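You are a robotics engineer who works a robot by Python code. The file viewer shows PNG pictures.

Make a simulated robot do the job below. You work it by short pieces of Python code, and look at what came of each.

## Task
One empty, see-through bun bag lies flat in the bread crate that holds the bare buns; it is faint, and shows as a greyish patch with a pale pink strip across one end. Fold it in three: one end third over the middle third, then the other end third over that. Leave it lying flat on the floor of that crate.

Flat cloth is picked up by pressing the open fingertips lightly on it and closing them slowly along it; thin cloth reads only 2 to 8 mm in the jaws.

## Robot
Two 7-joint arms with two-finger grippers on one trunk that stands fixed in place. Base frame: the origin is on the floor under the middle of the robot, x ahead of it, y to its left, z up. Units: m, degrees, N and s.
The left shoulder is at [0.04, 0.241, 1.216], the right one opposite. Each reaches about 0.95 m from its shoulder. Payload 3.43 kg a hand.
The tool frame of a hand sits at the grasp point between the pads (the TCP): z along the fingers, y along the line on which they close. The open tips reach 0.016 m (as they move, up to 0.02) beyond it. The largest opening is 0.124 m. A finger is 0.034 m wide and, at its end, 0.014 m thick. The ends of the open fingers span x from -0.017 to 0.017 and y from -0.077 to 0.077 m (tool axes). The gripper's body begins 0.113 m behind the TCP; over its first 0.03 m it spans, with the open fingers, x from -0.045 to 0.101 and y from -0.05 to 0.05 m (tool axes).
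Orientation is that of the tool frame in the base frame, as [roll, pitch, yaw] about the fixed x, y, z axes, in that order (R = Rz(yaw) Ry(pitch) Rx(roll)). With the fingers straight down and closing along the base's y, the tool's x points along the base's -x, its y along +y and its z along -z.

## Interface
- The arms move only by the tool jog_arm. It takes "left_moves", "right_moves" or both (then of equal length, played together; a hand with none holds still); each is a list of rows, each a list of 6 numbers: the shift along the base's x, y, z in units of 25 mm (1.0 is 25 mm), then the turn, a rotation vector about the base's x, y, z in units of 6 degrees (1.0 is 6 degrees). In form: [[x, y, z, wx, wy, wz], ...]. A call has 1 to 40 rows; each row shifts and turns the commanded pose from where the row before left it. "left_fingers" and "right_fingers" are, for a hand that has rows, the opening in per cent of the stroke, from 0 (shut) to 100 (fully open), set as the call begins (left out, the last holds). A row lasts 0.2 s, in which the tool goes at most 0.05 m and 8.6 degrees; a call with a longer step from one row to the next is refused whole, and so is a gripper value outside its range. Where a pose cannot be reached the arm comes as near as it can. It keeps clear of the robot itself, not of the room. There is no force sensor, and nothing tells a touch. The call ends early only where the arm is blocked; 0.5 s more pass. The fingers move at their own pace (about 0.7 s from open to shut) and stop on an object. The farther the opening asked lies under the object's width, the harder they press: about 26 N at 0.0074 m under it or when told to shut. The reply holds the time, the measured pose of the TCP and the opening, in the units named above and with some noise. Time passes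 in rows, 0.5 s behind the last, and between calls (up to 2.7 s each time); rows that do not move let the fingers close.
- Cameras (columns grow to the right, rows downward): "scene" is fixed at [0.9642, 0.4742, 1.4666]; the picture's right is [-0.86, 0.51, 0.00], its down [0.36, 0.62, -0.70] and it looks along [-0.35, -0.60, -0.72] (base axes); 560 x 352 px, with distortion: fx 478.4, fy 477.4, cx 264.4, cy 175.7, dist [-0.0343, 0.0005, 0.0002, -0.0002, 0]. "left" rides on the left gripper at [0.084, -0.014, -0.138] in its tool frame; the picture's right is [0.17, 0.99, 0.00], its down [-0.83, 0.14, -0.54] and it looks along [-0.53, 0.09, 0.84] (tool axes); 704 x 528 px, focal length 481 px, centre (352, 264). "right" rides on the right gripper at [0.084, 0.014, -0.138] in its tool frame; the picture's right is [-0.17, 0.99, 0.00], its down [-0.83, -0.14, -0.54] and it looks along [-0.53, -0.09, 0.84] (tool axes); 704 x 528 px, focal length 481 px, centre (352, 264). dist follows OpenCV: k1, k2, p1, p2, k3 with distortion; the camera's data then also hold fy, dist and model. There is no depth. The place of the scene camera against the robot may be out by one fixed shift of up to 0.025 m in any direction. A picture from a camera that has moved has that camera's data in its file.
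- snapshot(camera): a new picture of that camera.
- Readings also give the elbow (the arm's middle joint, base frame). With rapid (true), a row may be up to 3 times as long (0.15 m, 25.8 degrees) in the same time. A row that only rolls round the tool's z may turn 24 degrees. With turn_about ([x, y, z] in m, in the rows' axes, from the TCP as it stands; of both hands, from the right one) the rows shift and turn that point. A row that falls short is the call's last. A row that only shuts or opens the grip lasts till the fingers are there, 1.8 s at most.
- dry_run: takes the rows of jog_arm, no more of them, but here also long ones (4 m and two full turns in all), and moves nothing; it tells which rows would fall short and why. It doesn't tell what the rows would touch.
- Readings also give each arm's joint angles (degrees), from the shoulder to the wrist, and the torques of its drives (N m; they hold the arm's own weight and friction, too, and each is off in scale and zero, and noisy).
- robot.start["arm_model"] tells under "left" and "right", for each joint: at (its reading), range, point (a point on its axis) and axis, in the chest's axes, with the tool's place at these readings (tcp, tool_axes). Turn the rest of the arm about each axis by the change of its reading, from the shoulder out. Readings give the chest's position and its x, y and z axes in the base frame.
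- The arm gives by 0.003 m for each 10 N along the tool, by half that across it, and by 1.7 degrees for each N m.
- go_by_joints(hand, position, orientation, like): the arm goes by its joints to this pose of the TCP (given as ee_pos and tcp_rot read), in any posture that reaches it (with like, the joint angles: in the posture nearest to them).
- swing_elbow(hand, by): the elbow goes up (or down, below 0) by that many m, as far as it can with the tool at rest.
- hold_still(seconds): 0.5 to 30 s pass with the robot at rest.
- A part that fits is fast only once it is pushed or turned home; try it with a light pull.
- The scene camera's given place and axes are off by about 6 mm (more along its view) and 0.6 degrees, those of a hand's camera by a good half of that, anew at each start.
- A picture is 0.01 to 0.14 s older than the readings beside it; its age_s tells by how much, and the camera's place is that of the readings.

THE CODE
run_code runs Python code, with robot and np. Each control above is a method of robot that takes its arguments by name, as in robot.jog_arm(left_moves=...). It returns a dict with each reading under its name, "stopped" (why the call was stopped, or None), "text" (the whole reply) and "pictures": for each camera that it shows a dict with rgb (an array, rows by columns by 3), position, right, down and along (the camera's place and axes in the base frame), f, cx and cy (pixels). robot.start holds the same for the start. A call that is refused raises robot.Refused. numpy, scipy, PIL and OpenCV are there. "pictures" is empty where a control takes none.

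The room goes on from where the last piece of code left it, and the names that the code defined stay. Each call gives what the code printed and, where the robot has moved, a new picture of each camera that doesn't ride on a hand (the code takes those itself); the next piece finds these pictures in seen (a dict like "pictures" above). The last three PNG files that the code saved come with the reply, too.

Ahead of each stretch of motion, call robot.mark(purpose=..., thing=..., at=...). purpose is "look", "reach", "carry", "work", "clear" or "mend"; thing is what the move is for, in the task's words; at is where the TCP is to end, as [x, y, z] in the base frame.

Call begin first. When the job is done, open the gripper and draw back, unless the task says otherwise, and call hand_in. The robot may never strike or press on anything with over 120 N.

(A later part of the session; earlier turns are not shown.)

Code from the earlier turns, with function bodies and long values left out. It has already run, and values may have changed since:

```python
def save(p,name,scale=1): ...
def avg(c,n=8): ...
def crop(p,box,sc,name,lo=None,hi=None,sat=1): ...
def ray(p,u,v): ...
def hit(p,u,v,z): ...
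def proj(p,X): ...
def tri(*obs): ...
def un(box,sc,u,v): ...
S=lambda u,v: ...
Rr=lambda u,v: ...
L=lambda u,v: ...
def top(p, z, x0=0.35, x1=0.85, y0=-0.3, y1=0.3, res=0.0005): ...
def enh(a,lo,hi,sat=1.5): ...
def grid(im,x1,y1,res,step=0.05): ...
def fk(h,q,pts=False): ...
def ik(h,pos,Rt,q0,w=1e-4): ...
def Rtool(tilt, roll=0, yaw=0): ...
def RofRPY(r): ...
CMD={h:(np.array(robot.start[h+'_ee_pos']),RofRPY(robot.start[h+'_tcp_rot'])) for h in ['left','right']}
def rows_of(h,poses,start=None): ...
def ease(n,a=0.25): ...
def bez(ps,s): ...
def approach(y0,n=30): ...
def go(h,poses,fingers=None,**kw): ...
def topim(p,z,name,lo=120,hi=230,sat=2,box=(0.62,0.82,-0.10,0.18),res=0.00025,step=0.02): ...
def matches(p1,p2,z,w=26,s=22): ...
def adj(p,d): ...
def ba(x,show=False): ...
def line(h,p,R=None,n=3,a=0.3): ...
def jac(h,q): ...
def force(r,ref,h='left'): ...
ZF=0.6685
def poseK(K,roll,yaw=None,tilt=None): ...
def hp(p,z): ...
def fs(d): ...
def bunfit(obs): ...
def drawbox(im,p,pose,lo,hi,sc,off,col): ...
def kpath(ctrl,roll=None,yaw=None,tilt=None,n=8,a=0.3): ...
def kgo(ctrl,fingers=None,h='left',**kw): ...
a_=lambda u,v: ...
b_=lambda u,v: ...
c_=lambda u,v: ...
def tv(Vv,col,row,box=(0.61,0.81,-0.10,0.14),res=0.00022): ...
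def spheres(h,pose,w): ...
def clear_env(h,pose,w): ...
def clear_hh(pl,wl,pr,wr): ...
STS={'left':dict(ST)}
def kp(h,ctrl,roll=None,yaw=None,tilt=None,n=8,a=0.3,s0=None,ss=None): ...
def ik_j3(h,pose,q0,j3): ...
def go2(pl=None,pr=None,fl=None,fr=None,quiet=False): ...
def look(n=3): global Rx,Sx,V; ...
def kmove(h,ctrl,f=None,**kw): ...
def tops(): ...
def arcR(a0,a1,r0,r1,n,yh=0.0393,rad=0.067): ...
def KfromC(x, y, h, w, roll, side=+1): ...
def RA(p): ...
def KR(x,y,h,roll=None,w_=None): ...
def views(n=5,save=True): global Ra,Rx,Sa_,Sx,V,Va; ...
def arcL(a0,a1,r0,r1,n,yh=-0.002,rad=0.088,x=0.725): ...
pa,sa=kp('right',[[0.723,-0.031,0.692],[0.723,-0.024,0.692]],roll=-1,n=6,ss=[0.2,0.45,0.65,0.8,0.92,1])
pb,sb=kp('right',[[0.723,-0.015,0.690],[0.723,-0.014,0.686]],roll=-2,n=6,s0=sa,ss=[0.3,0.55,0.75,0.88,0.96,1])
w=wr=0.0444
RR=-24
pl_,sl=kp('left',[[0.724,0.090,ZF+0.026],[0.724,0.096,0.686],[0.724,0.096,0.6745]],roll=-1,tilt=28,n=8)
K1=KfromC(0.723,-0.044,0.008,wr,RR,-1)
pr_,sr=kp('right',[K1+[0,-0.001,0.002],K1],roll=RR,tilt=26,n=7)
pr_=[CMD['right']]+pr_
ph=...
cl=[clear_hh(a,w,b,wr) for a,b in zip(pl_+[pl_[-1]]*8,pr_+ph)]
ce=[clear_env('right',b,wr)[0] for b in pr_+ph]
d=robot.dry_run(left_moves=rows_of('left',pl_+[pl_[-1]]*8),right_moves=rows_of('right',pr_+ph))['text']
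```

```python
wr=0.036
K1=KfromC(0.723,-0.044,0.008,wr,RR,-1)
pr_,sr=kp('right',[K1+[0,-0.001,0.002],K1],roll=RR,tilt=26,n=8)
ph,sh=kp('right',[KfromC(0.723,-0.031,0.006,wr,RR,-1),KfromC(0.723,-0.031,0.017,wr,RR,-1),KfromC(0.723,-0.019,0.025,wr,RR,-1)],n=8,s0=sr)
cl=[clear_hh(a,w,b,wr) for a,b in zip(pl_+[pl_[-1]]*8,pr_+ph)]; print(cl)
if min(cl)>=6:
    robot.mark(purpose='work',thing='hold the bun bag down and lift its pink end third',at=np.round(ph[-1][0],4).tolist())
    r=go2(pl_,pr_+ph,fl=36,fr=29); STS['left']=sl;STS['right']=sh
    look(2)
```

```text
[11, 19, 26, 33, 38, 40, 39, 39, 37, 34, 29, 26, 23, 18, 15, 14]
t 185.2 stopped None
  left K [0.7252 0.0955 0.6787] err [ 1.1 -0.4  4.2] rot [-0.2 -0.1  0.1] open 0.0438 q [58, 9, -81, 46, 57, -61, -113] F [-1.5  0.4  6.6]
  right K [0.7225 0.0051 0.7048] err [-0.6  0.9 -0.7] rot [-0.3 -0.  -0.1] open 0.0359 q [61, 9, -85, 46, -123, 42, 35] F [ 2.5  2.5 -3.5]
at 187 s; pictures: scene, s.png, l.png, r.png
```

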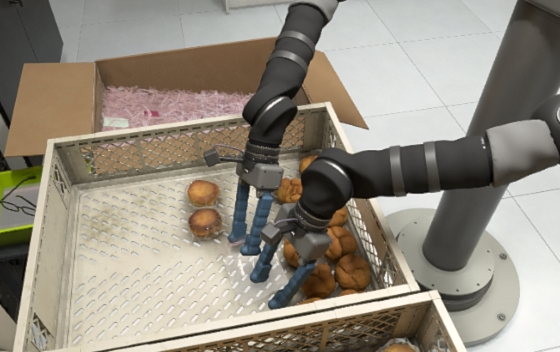

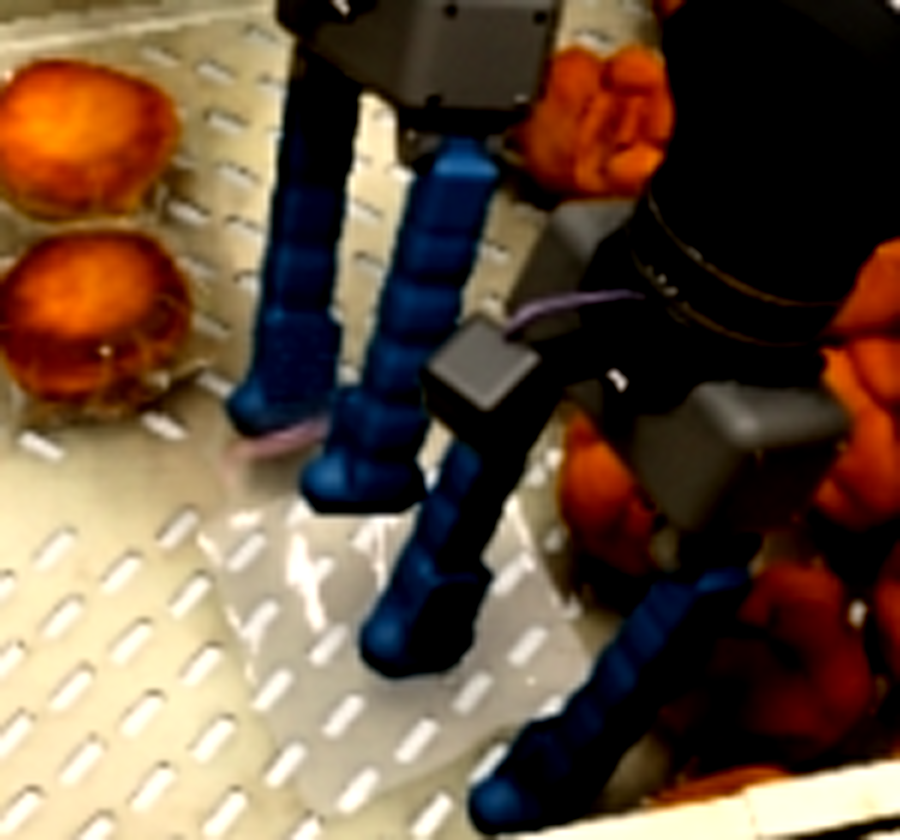

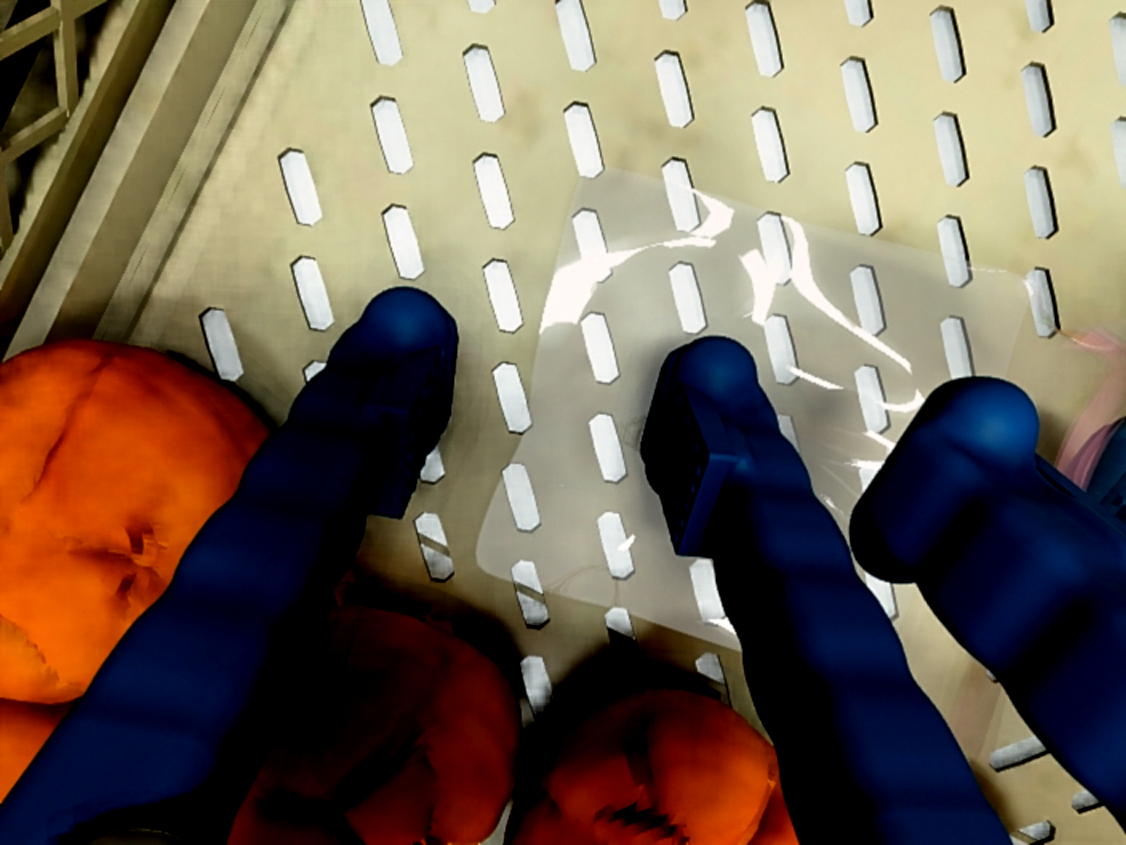

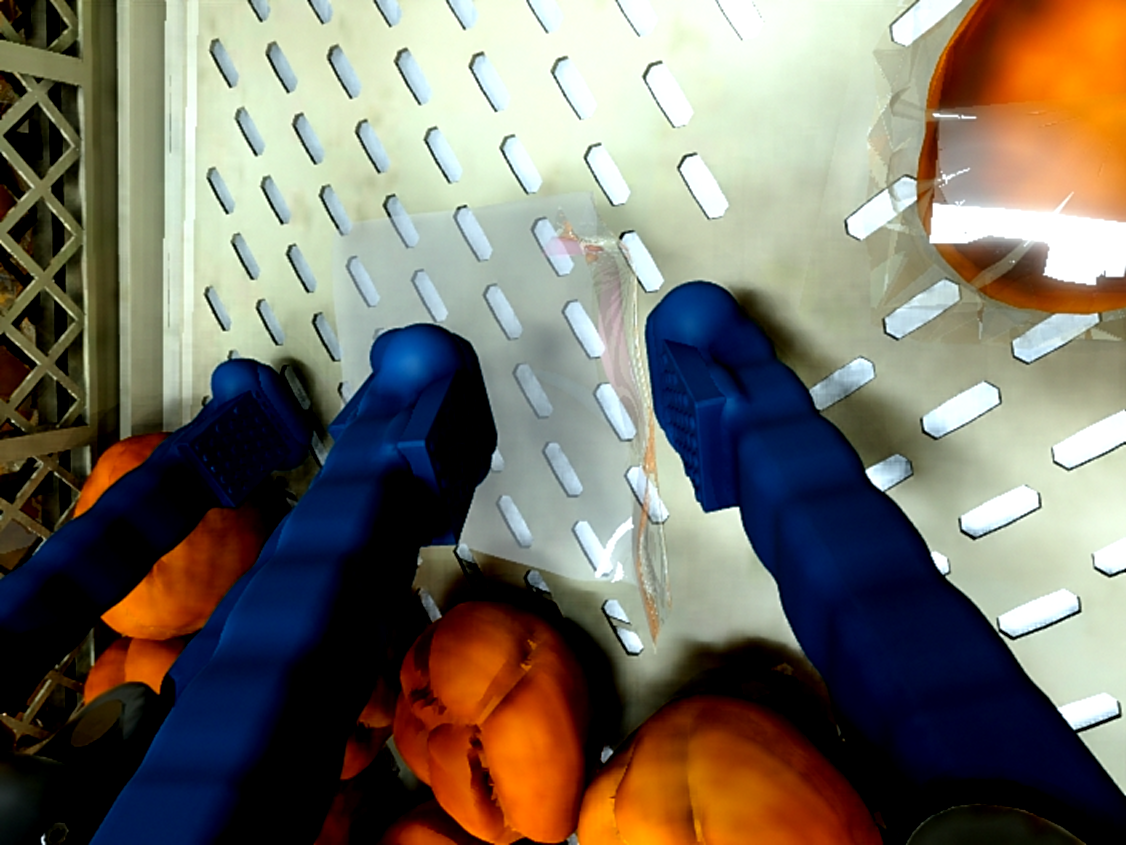

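```python
views(5)
```

```text
cams [0.7402 0.1062 0.853 ] [ 0.7401 -0.0823  0.8607]
at 187 s; pictures: t1.png, t2.png, t3.png
```

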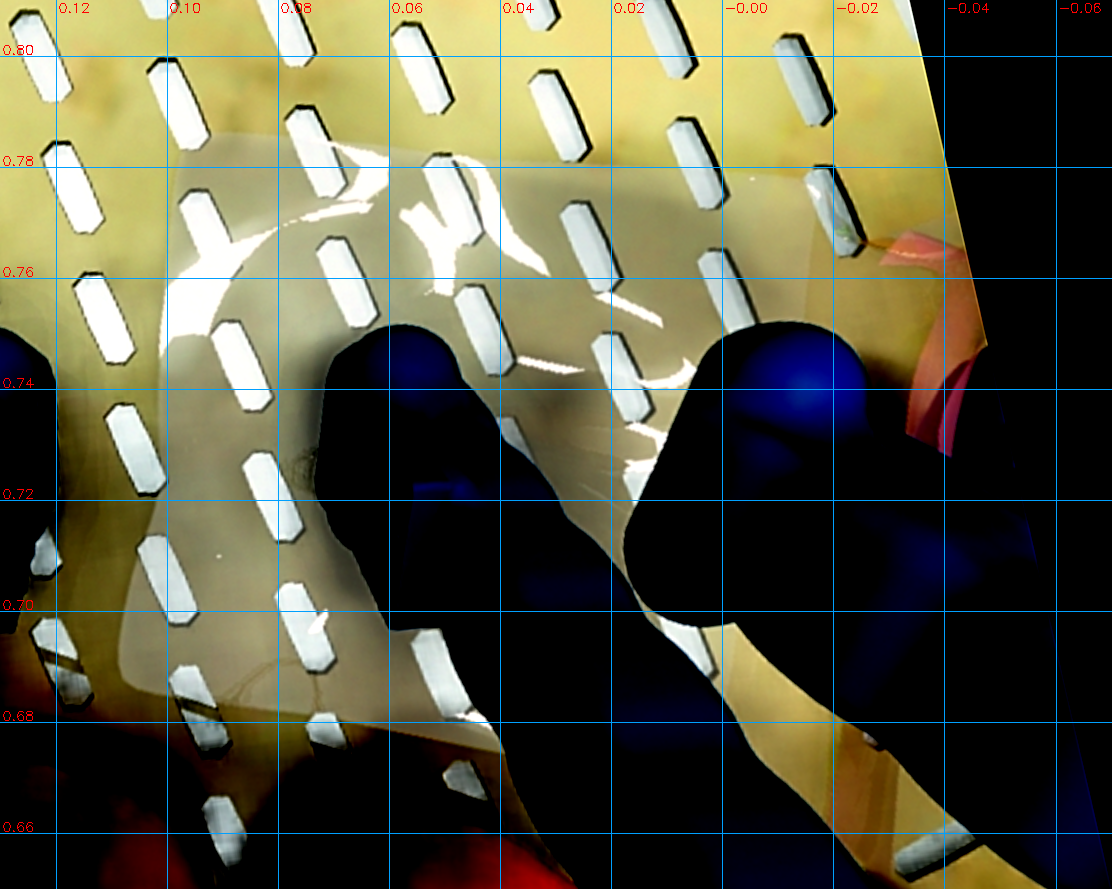

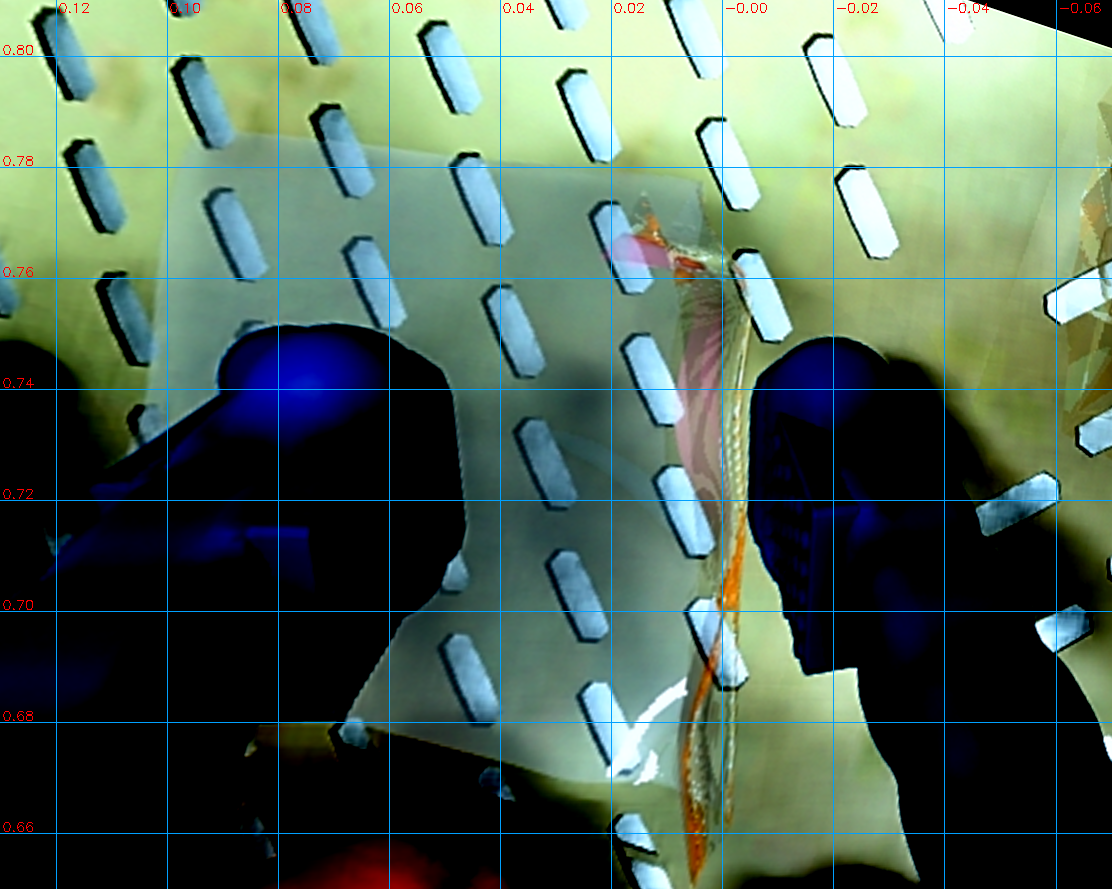

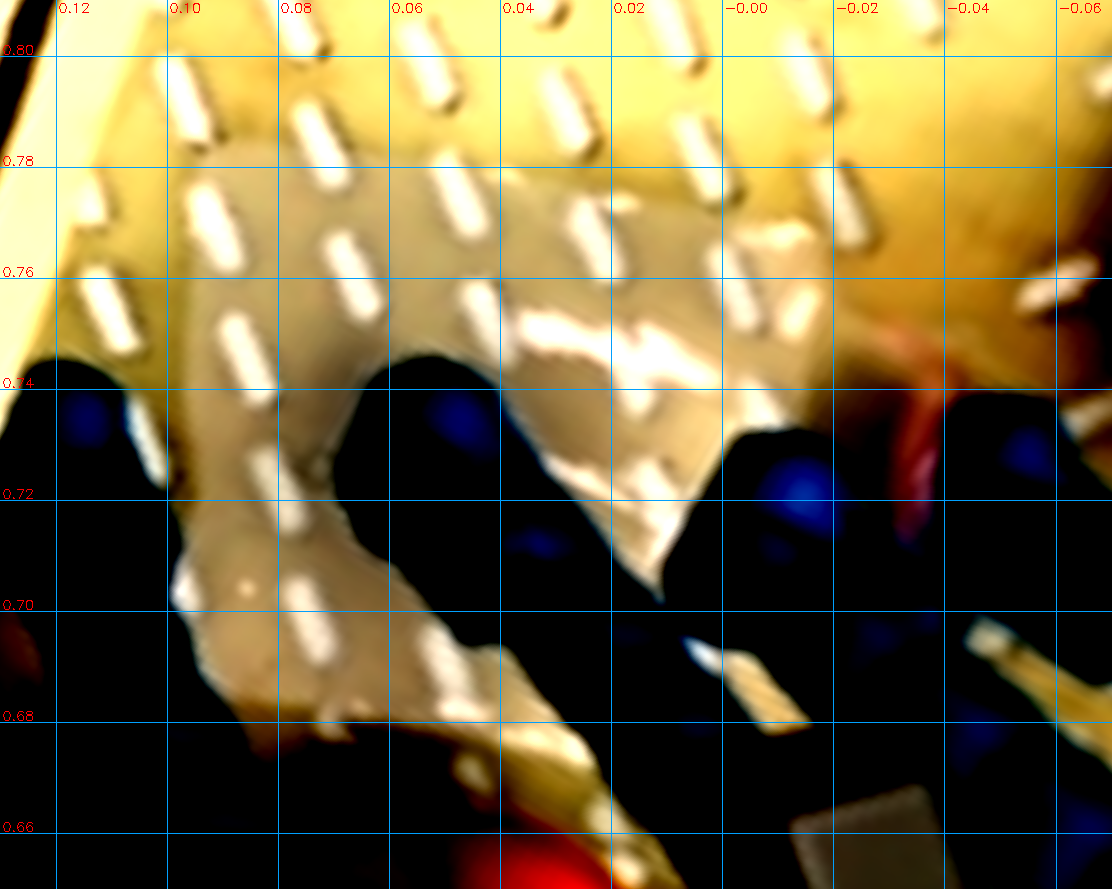

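```python
robot.mark(purpose='work',thing='grip the pink edge of the bun bag',at=[0.72,-0.008,0.712])
r=kmove('right',[[0.718,-0.003,ZF+0.032]],f=13,yaw=-5,tilt=28,n=3)
r=kmove('right',[[0.717,-0.004,ZF+0.031]],f=0,yaw=-6,n=2)
look(1); 
```

```text
t 188.1 stopped None
  right K [ 0.7183 -0.0029  0.6998] err [ 0.4  0.1 -0.8] rot [0.2 0.2 0.2] open 0.0159 q [60, 11, -86, 52, -134, 41, 51] F [-0.3  0.6  0.2]
t 189.1 stopped None
  right K [ 0.7178 -0.0042  0.6988] err [ 0.9 -0.3 -0.8] rot [ 0.2  0.2 -0. ] open 0.0015 q [60, 11, -86, 52, -136, 42, 54] F [ 0.8  1.  -0.8]
at 191 s; pictures: scene, s.png, l.png, r.png
```

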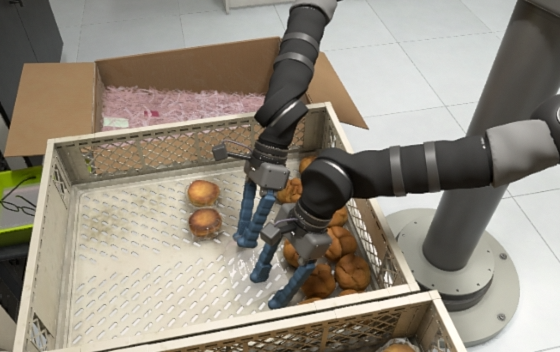

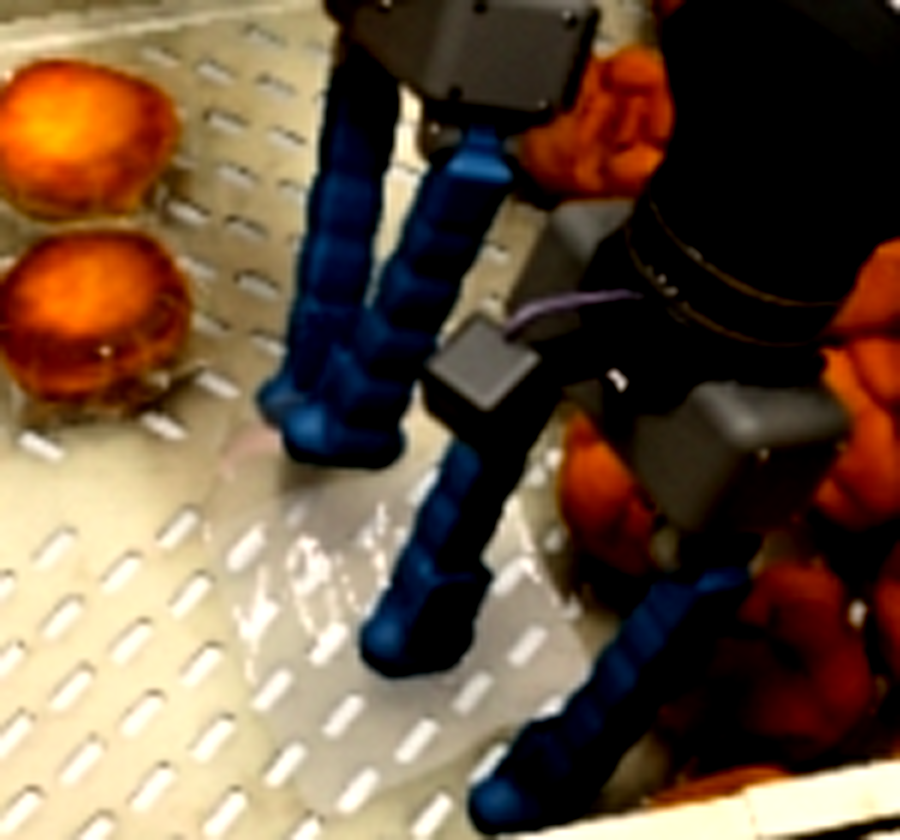

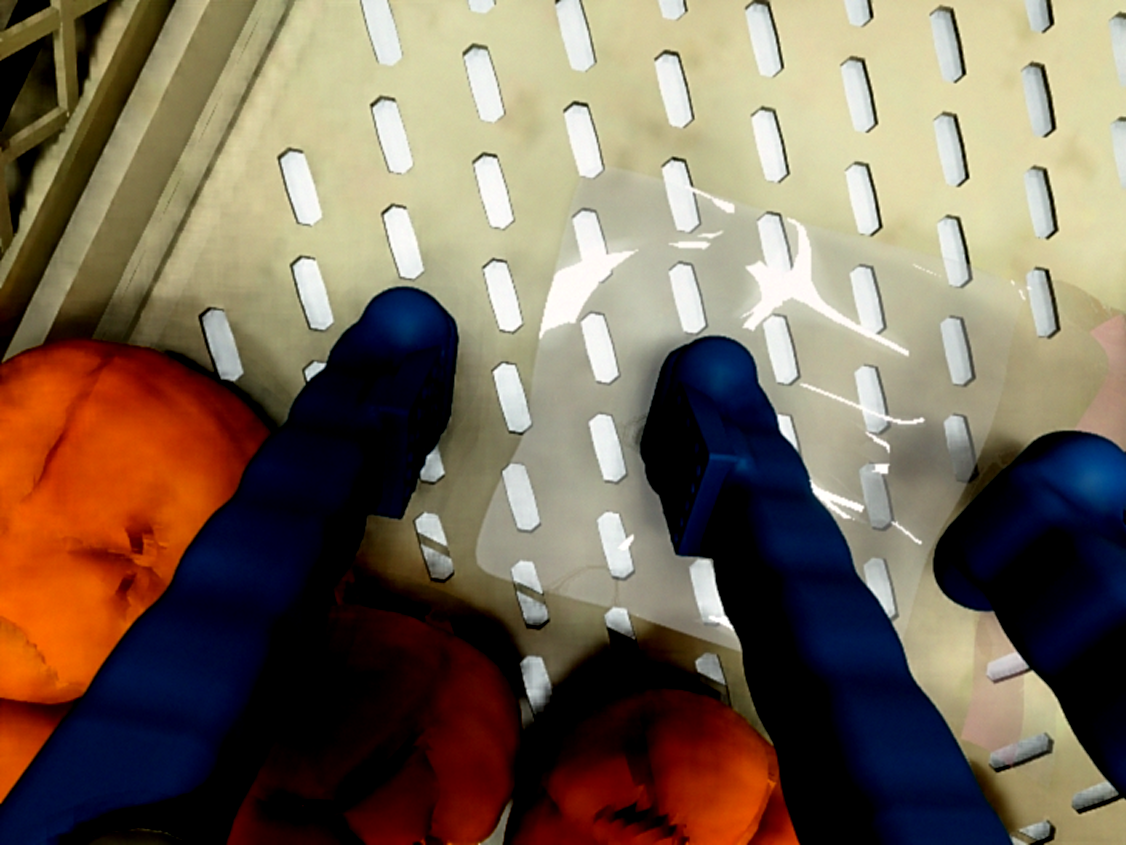

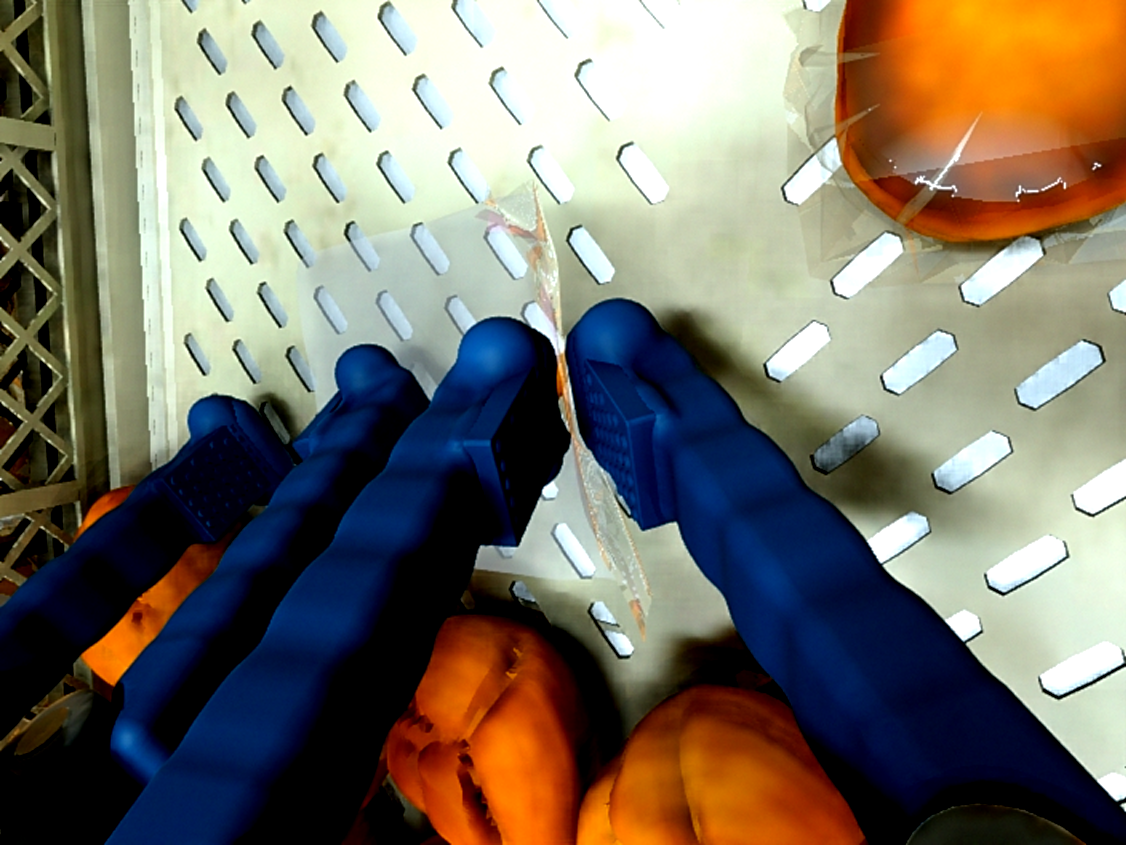

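```python
pa,sa=kp('right',[[0.724,-0.002,ZF+0.034],[0.7265,0.007,ZF+0.034]],yaw=0,roll=-22,tilt=31,n=5)
wr=0.015; RR=-24
pb,sb=kp('right',[KfromC(0.7265,0.008,0.034,wr,RR,-1),KfromC(0.7265,0.017,0.030,wr,RR,-1),KfromC(0.7265,0.019,0.023,wr,RR,-1)],roll=RR,tilt=32,n=6,s0=sa)
pc,sc_=kp('right',[KfromC(0.7265,0.025,0.018,0,RR,-1),KfromC(0.7265,0.026,0.0095,0,RR,-1)],n=4,s0=sb)
print([clear_hh(CMD['left'],w,b,0) for b in pa],[clear_hh(CMD['left'],w,b,wr) for b in pb],[clear_hh(CMD['left'],w,b,0) for b in pc],clear_env('right',pc[-1],0))
print(robot.dry_run(right_moves=rows_of('right',pa+pb+pc))['text'])
```

```text
[37, 35, 32, 29, 27] [18, 11, 4, -1, -4, -5] [3, 3, 3, 4] (43, 81, np.float64(1.8))
every row is in reach
at 194 s; pictures: scene
```

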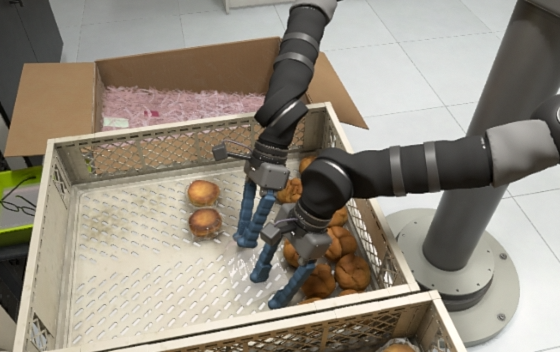

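```python
def arcpts(yh,rad,angs): return [[yh-rad*np.cos(np.radians(a)),ZF+rad*np.sin(np.radians(a))] for a in angs]
def spline(h,pts,n,a=0.25,s0=None):
    # pts: list of (x,y,z,roll,yaw,tilt); smooth interpolation by chord length
    from scipy.interpolate import PchipInterpolator
    s0=s0 or STS[h]; Q=np.array([list(s0['K'])+[s0['roll'],s0['yaw'],s0['tilt']]]+[list(p) for p in pts],float)
    d=np.r_[0,np.cumsum(np.linalg.norm(np.diff(Q[:,:3],axis=0),axis=1)+0.0003*np.abs(np.diff(Q[:,3:],axis=0)).sum(1))]
    f=PchipInterpolator(d/d[-1],Q); out=[f(s) for s in ease(n,a)]
    q=Q[-1]; return [poseK(o[:3],*o[3:]) for o in out],dict(K=q[:3].copy(),roll=q[3],yaw=q[4],tilt=q[5])
AP=arcpts(0.061,0.080,[35,50,62,72])
pu,su=spline('right',[(0.724,*AP[0],-24,-1,28),(0.725,*AP[1],-24,0,28),(0.725,*AP[2],-25,0,28),(0.725,*AP[3],-26,0,28)],11)
cl=[clear_hh(CMD['left'],w,b,0) for b in pu]; print(cl,su)
d=robot.dry_run(right_moves=rows_of('right',pu))['text']; print(d)
if min(cl)>=6 and 'every' in d:
    robot.mark(purpose='work',thing='bend up the far lip of the bun bag',at=np.round(pu[-1][0],4).tolist())
    r=go2(None,pu); STS['right']=su
    look(1)
```

```text
[38, 38, 38, 38, 32, 26, 21, 15, 10, 8, 7] {'K': array([0.725     , 0.03627864, 0.74458452]), 'roll': np.float64(-26.0), 'yaw': np.float64(0.0), 'tilt': np.float64(28.0)}
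every row is in reach
t 199.9 stopped None
  left K [0.7254 0.0954 0.6787] err [ 1.3 -0.5  4.2] rot [-0.2 -0.1  0.2] open 0.0438 q [58, 9, -81, 46, 57, -61, -113] F [ 0.4 -0.6  5.2]
  right K [0.726  0.0364 0.7429] err [ 0.9  0.1 -1.6] rot [-0.2 -0.1 -0.1] open 0.0015 q [63, 9, -85, 52, -129, 43, 44] F [-0.1  0.3 -2.7]
at 201 s; pictures: scene, s.png, l.png, r.png
```

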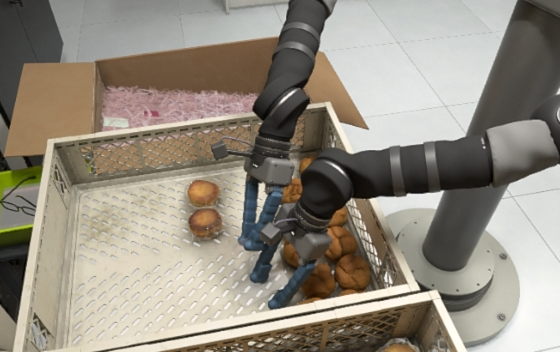

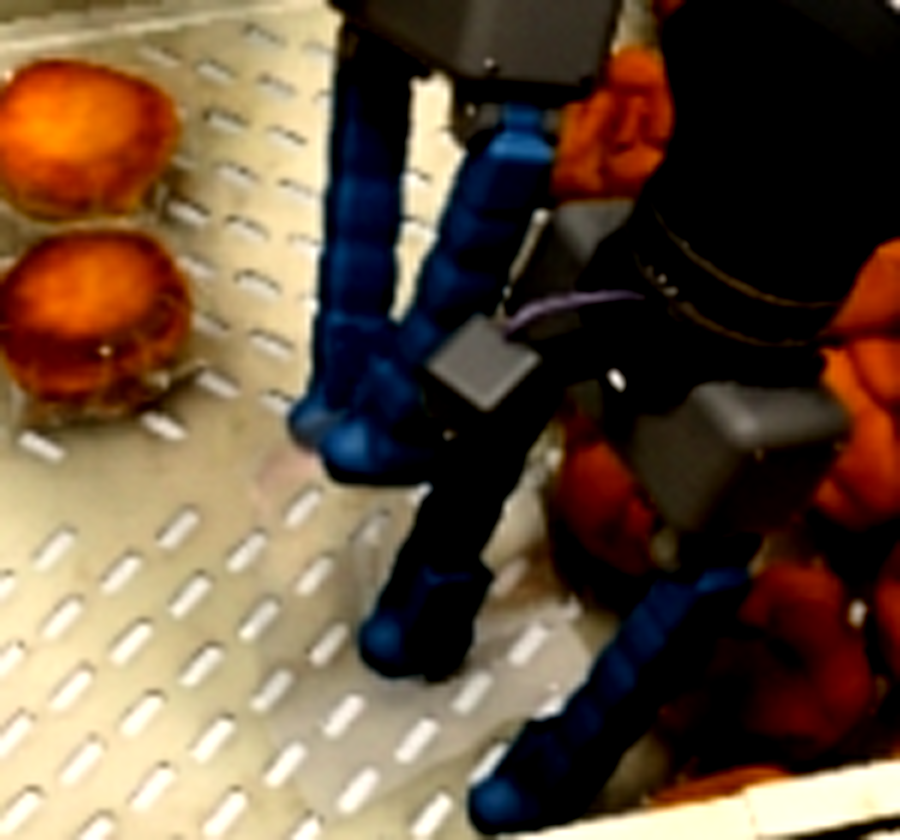

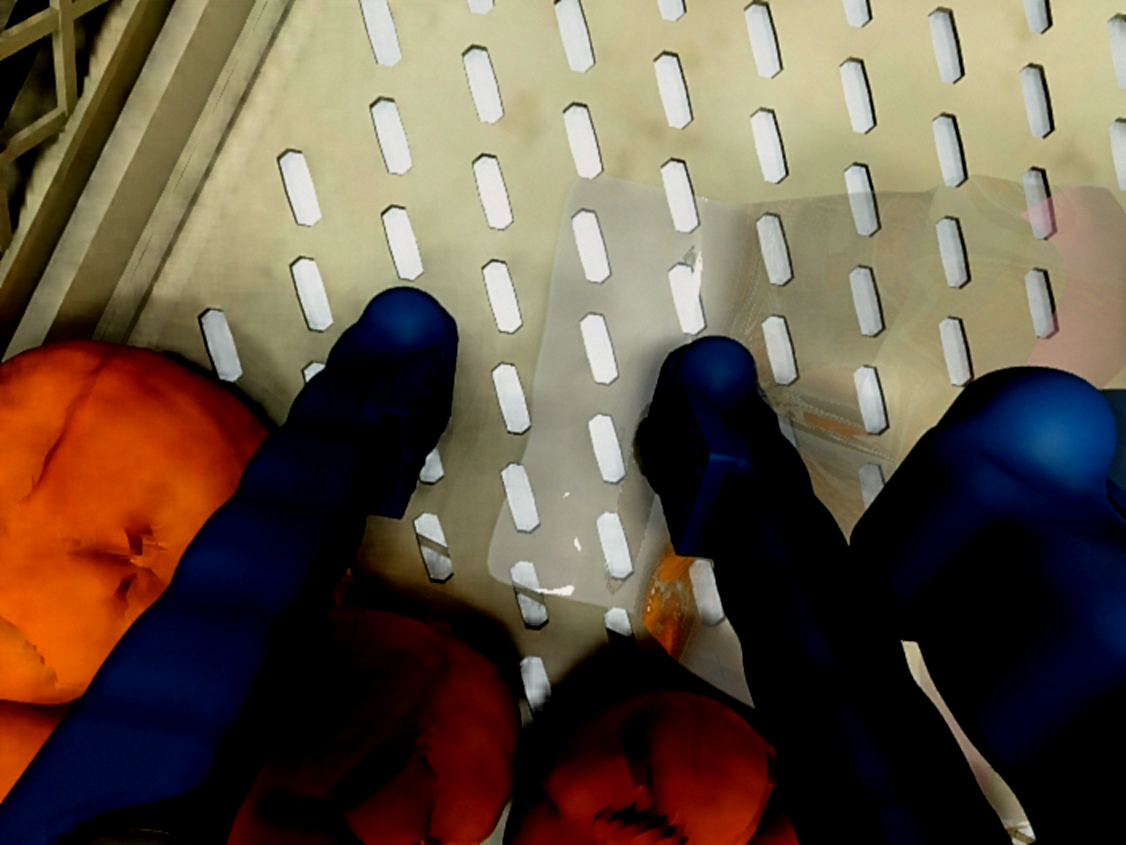

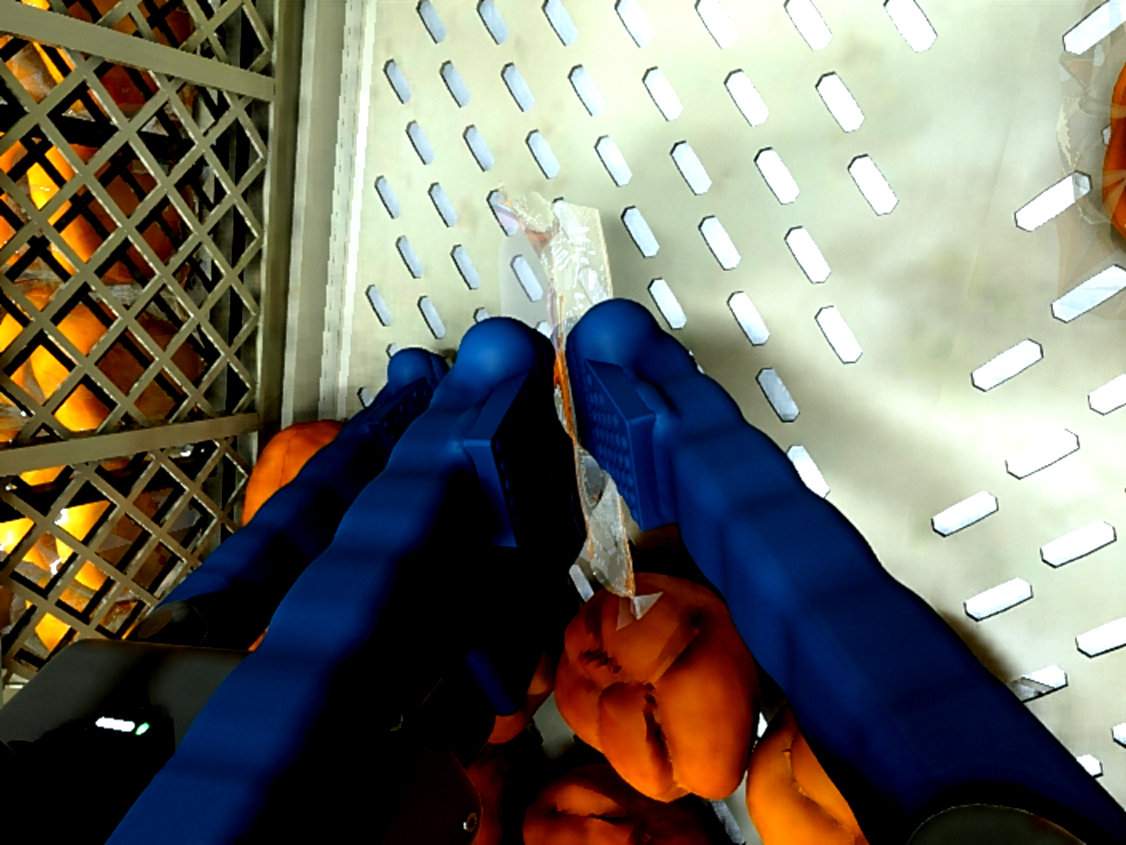

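```python
AP=arcpts(0.061,0.080,[62,50,35])
pd,sd=spline('right',[(0.725,*AP[0],-25,0,28),(0.725,*AP[1],-24,0,28),(0.725,*AP[2],-24,0,29),(0.725,-0.006,ZF+0.029,-24,0,30)],11)
pl_,sl=kp('left',[[0.724,0.101,0.692],[0.724,0.092,0.695],[0.724,0.083,0.686]],roll=0,n=11,ss=np.linspace(0.12,1,11))
pl2,sl=kp('left',[[0.724,0.0825,0.675]],roll=-0.8,n=3,s0=sl)
pl_=pl_+pl2; pd=pd+[pd[-1]]*3
cl=[clear_hh(a,w,b,0) for a,b in zip(pl_,pd)]; print(cl)
if min(cl)>=6:
    robot.mark(purpose='work',thing='raise the far lip and hold the middle third of the bun bag',at=np.round(pl_[-1][0],4).tolist())
    r=go2(pl_,pd); STS['left']=sl;STS['right']=sd
    views(2)
```

```text
[7, 10, 14, 20, 24, 29, 33, 34, 33, 31, 29, 29, 28, 27]
t 204.9 stopped None
  left K [0.7243 0.082  0.6785] err [ 0.2 -0.4  3.5] rot [-0.4 -0.2  0.2] open 0.0446 q [58, 7, -81, 45, 57, -60, -113] F [-1.4  0.2  3.3]
  right K [ 0.7251 -0.0051  0.6956] err [ 0.1  0.9 -1.9] rot [-0.   0.3  0.2] open 0.0015 q [59, 11, -85, 49, -129, 38, 42] F [ 0.3  0.7 -0.7]
cams [0.738  0.0952 0.8526] [ 0.7308 -0.0926  0.852 ]
at 208 s; pictures: scene, t1.png, t2.png, t3.png
```

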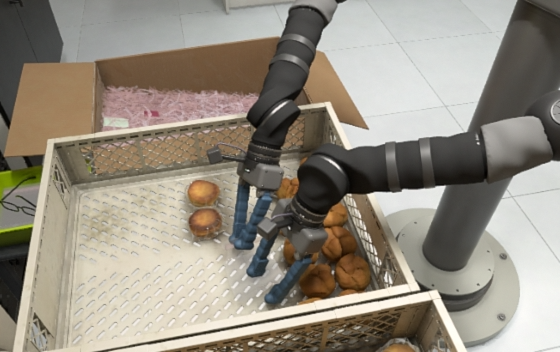

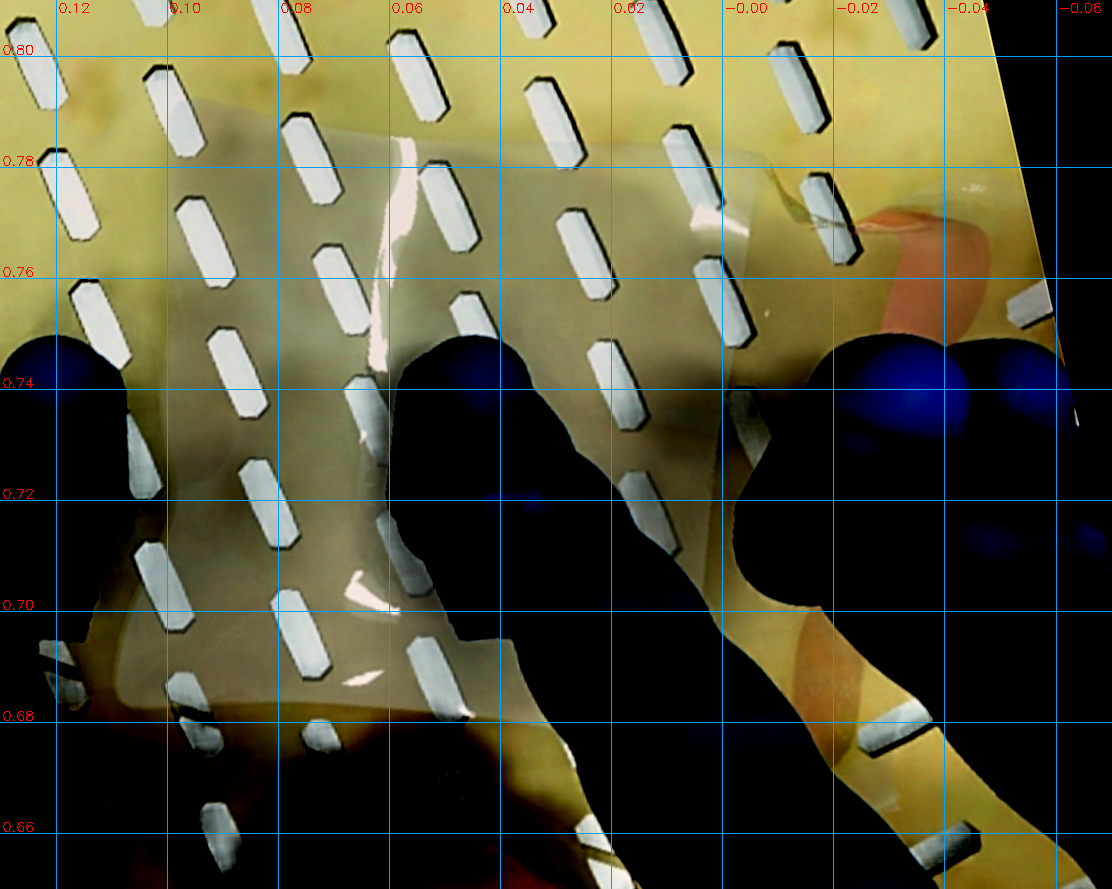

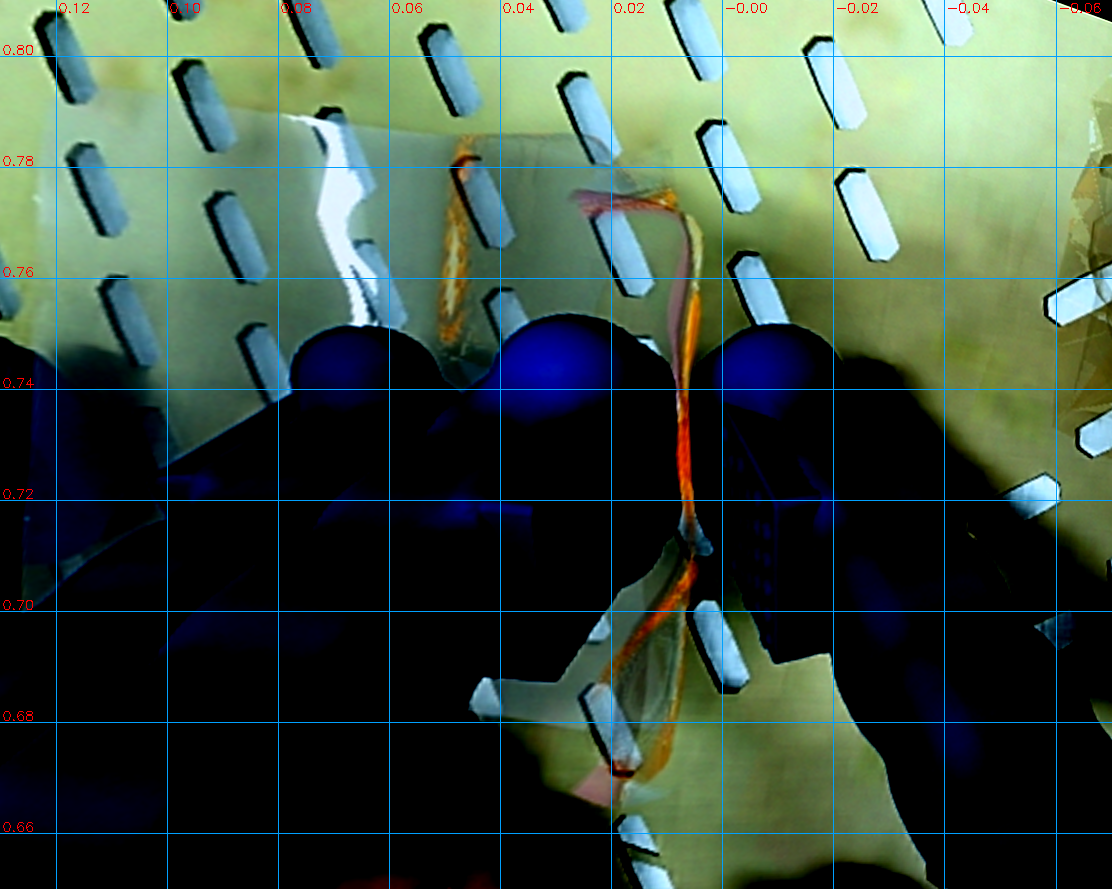

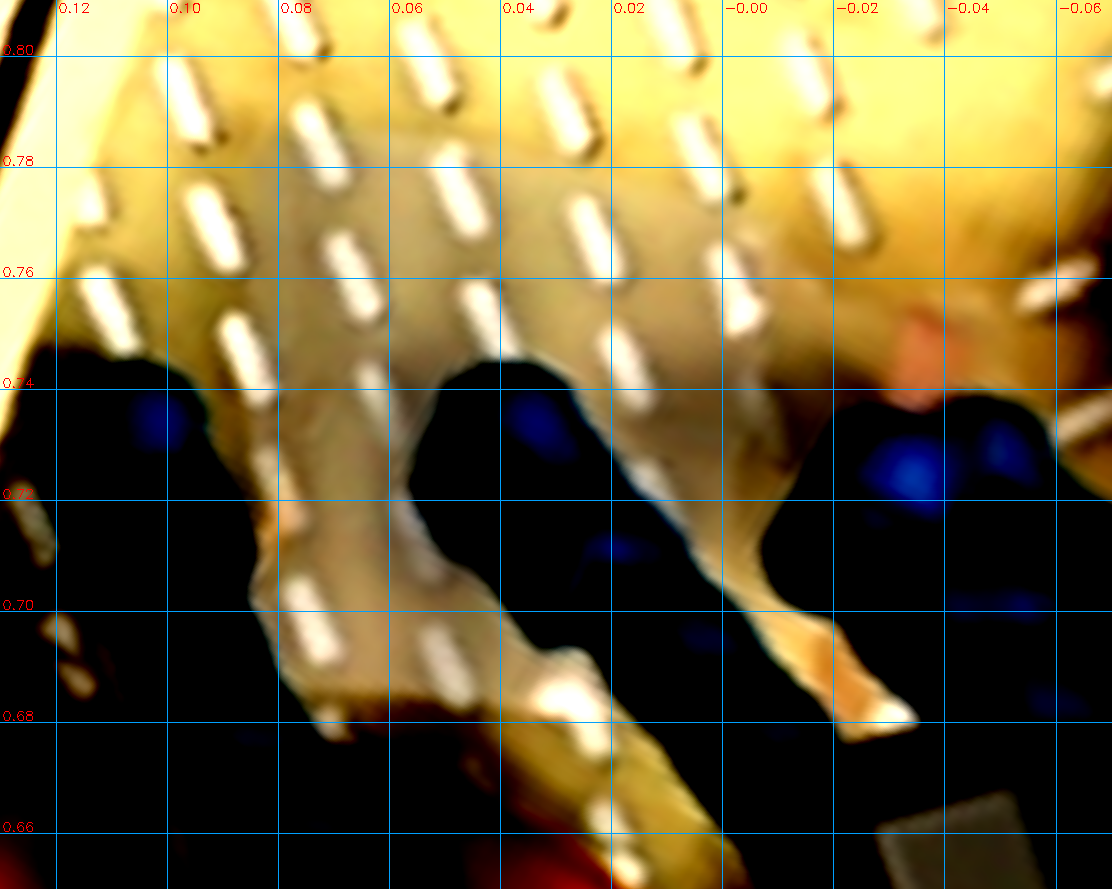

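```python
pa,sa=spline('right',[(0.726,0.005,ZF+0.032,-22,-2,31),(0.727,0.015,ZF+0.030,-22,-2,31)],5,a=0.35)
pb,sb=spline('right',[(0.727,0.004,ZF+0.047,-22,-2,31),(0.726,-0.012,ZF+0.057,-22,-3,31),(0.725,-0.036,ZF+0.052,-22,-3,31)],7,s0=sa)
print([clear_hh(CMD['left'],w,b,0) for b in pa],[clear_hh(CMD['left'],w,b,0.012) for b in [pa[-1]]+pb],[clear_env('right',b,0.012)[0] for b in pb])
robot.mark(purpose='work',thing='fold the pink end third over the middle third',at=np.round(pa[-1][0],4).tolist())
r=go2(None,pa); STS['right']=sa
look(1)
```

```text
[25, 20, 13, 7, 5] [0, 2, 8, 17, 26, 37, 47, 51] [55, 54, 51, 47, 39, 30, 27]
t 209.7 stopped None
  left K [0.7242 0.0824 0.6784] err [0.1 0.  3.4] rot [-0.4 -0.2  0.2] open 0.0441 q [58, 7, -81, 45, 57, -60, -113] F [-0.4  0.4  2.9]
  right K [0.728  0.0161 0.6983] err [ 1.1  1.1 -0.2] rot [0.1 0.3 0.2] open 0.0015 q [60, 7, -86, 47, -137, 40, 50] F [-1.8 -1.1  1.9]
at 211 s; pictures: scene, s.png, l.png, r.png
```

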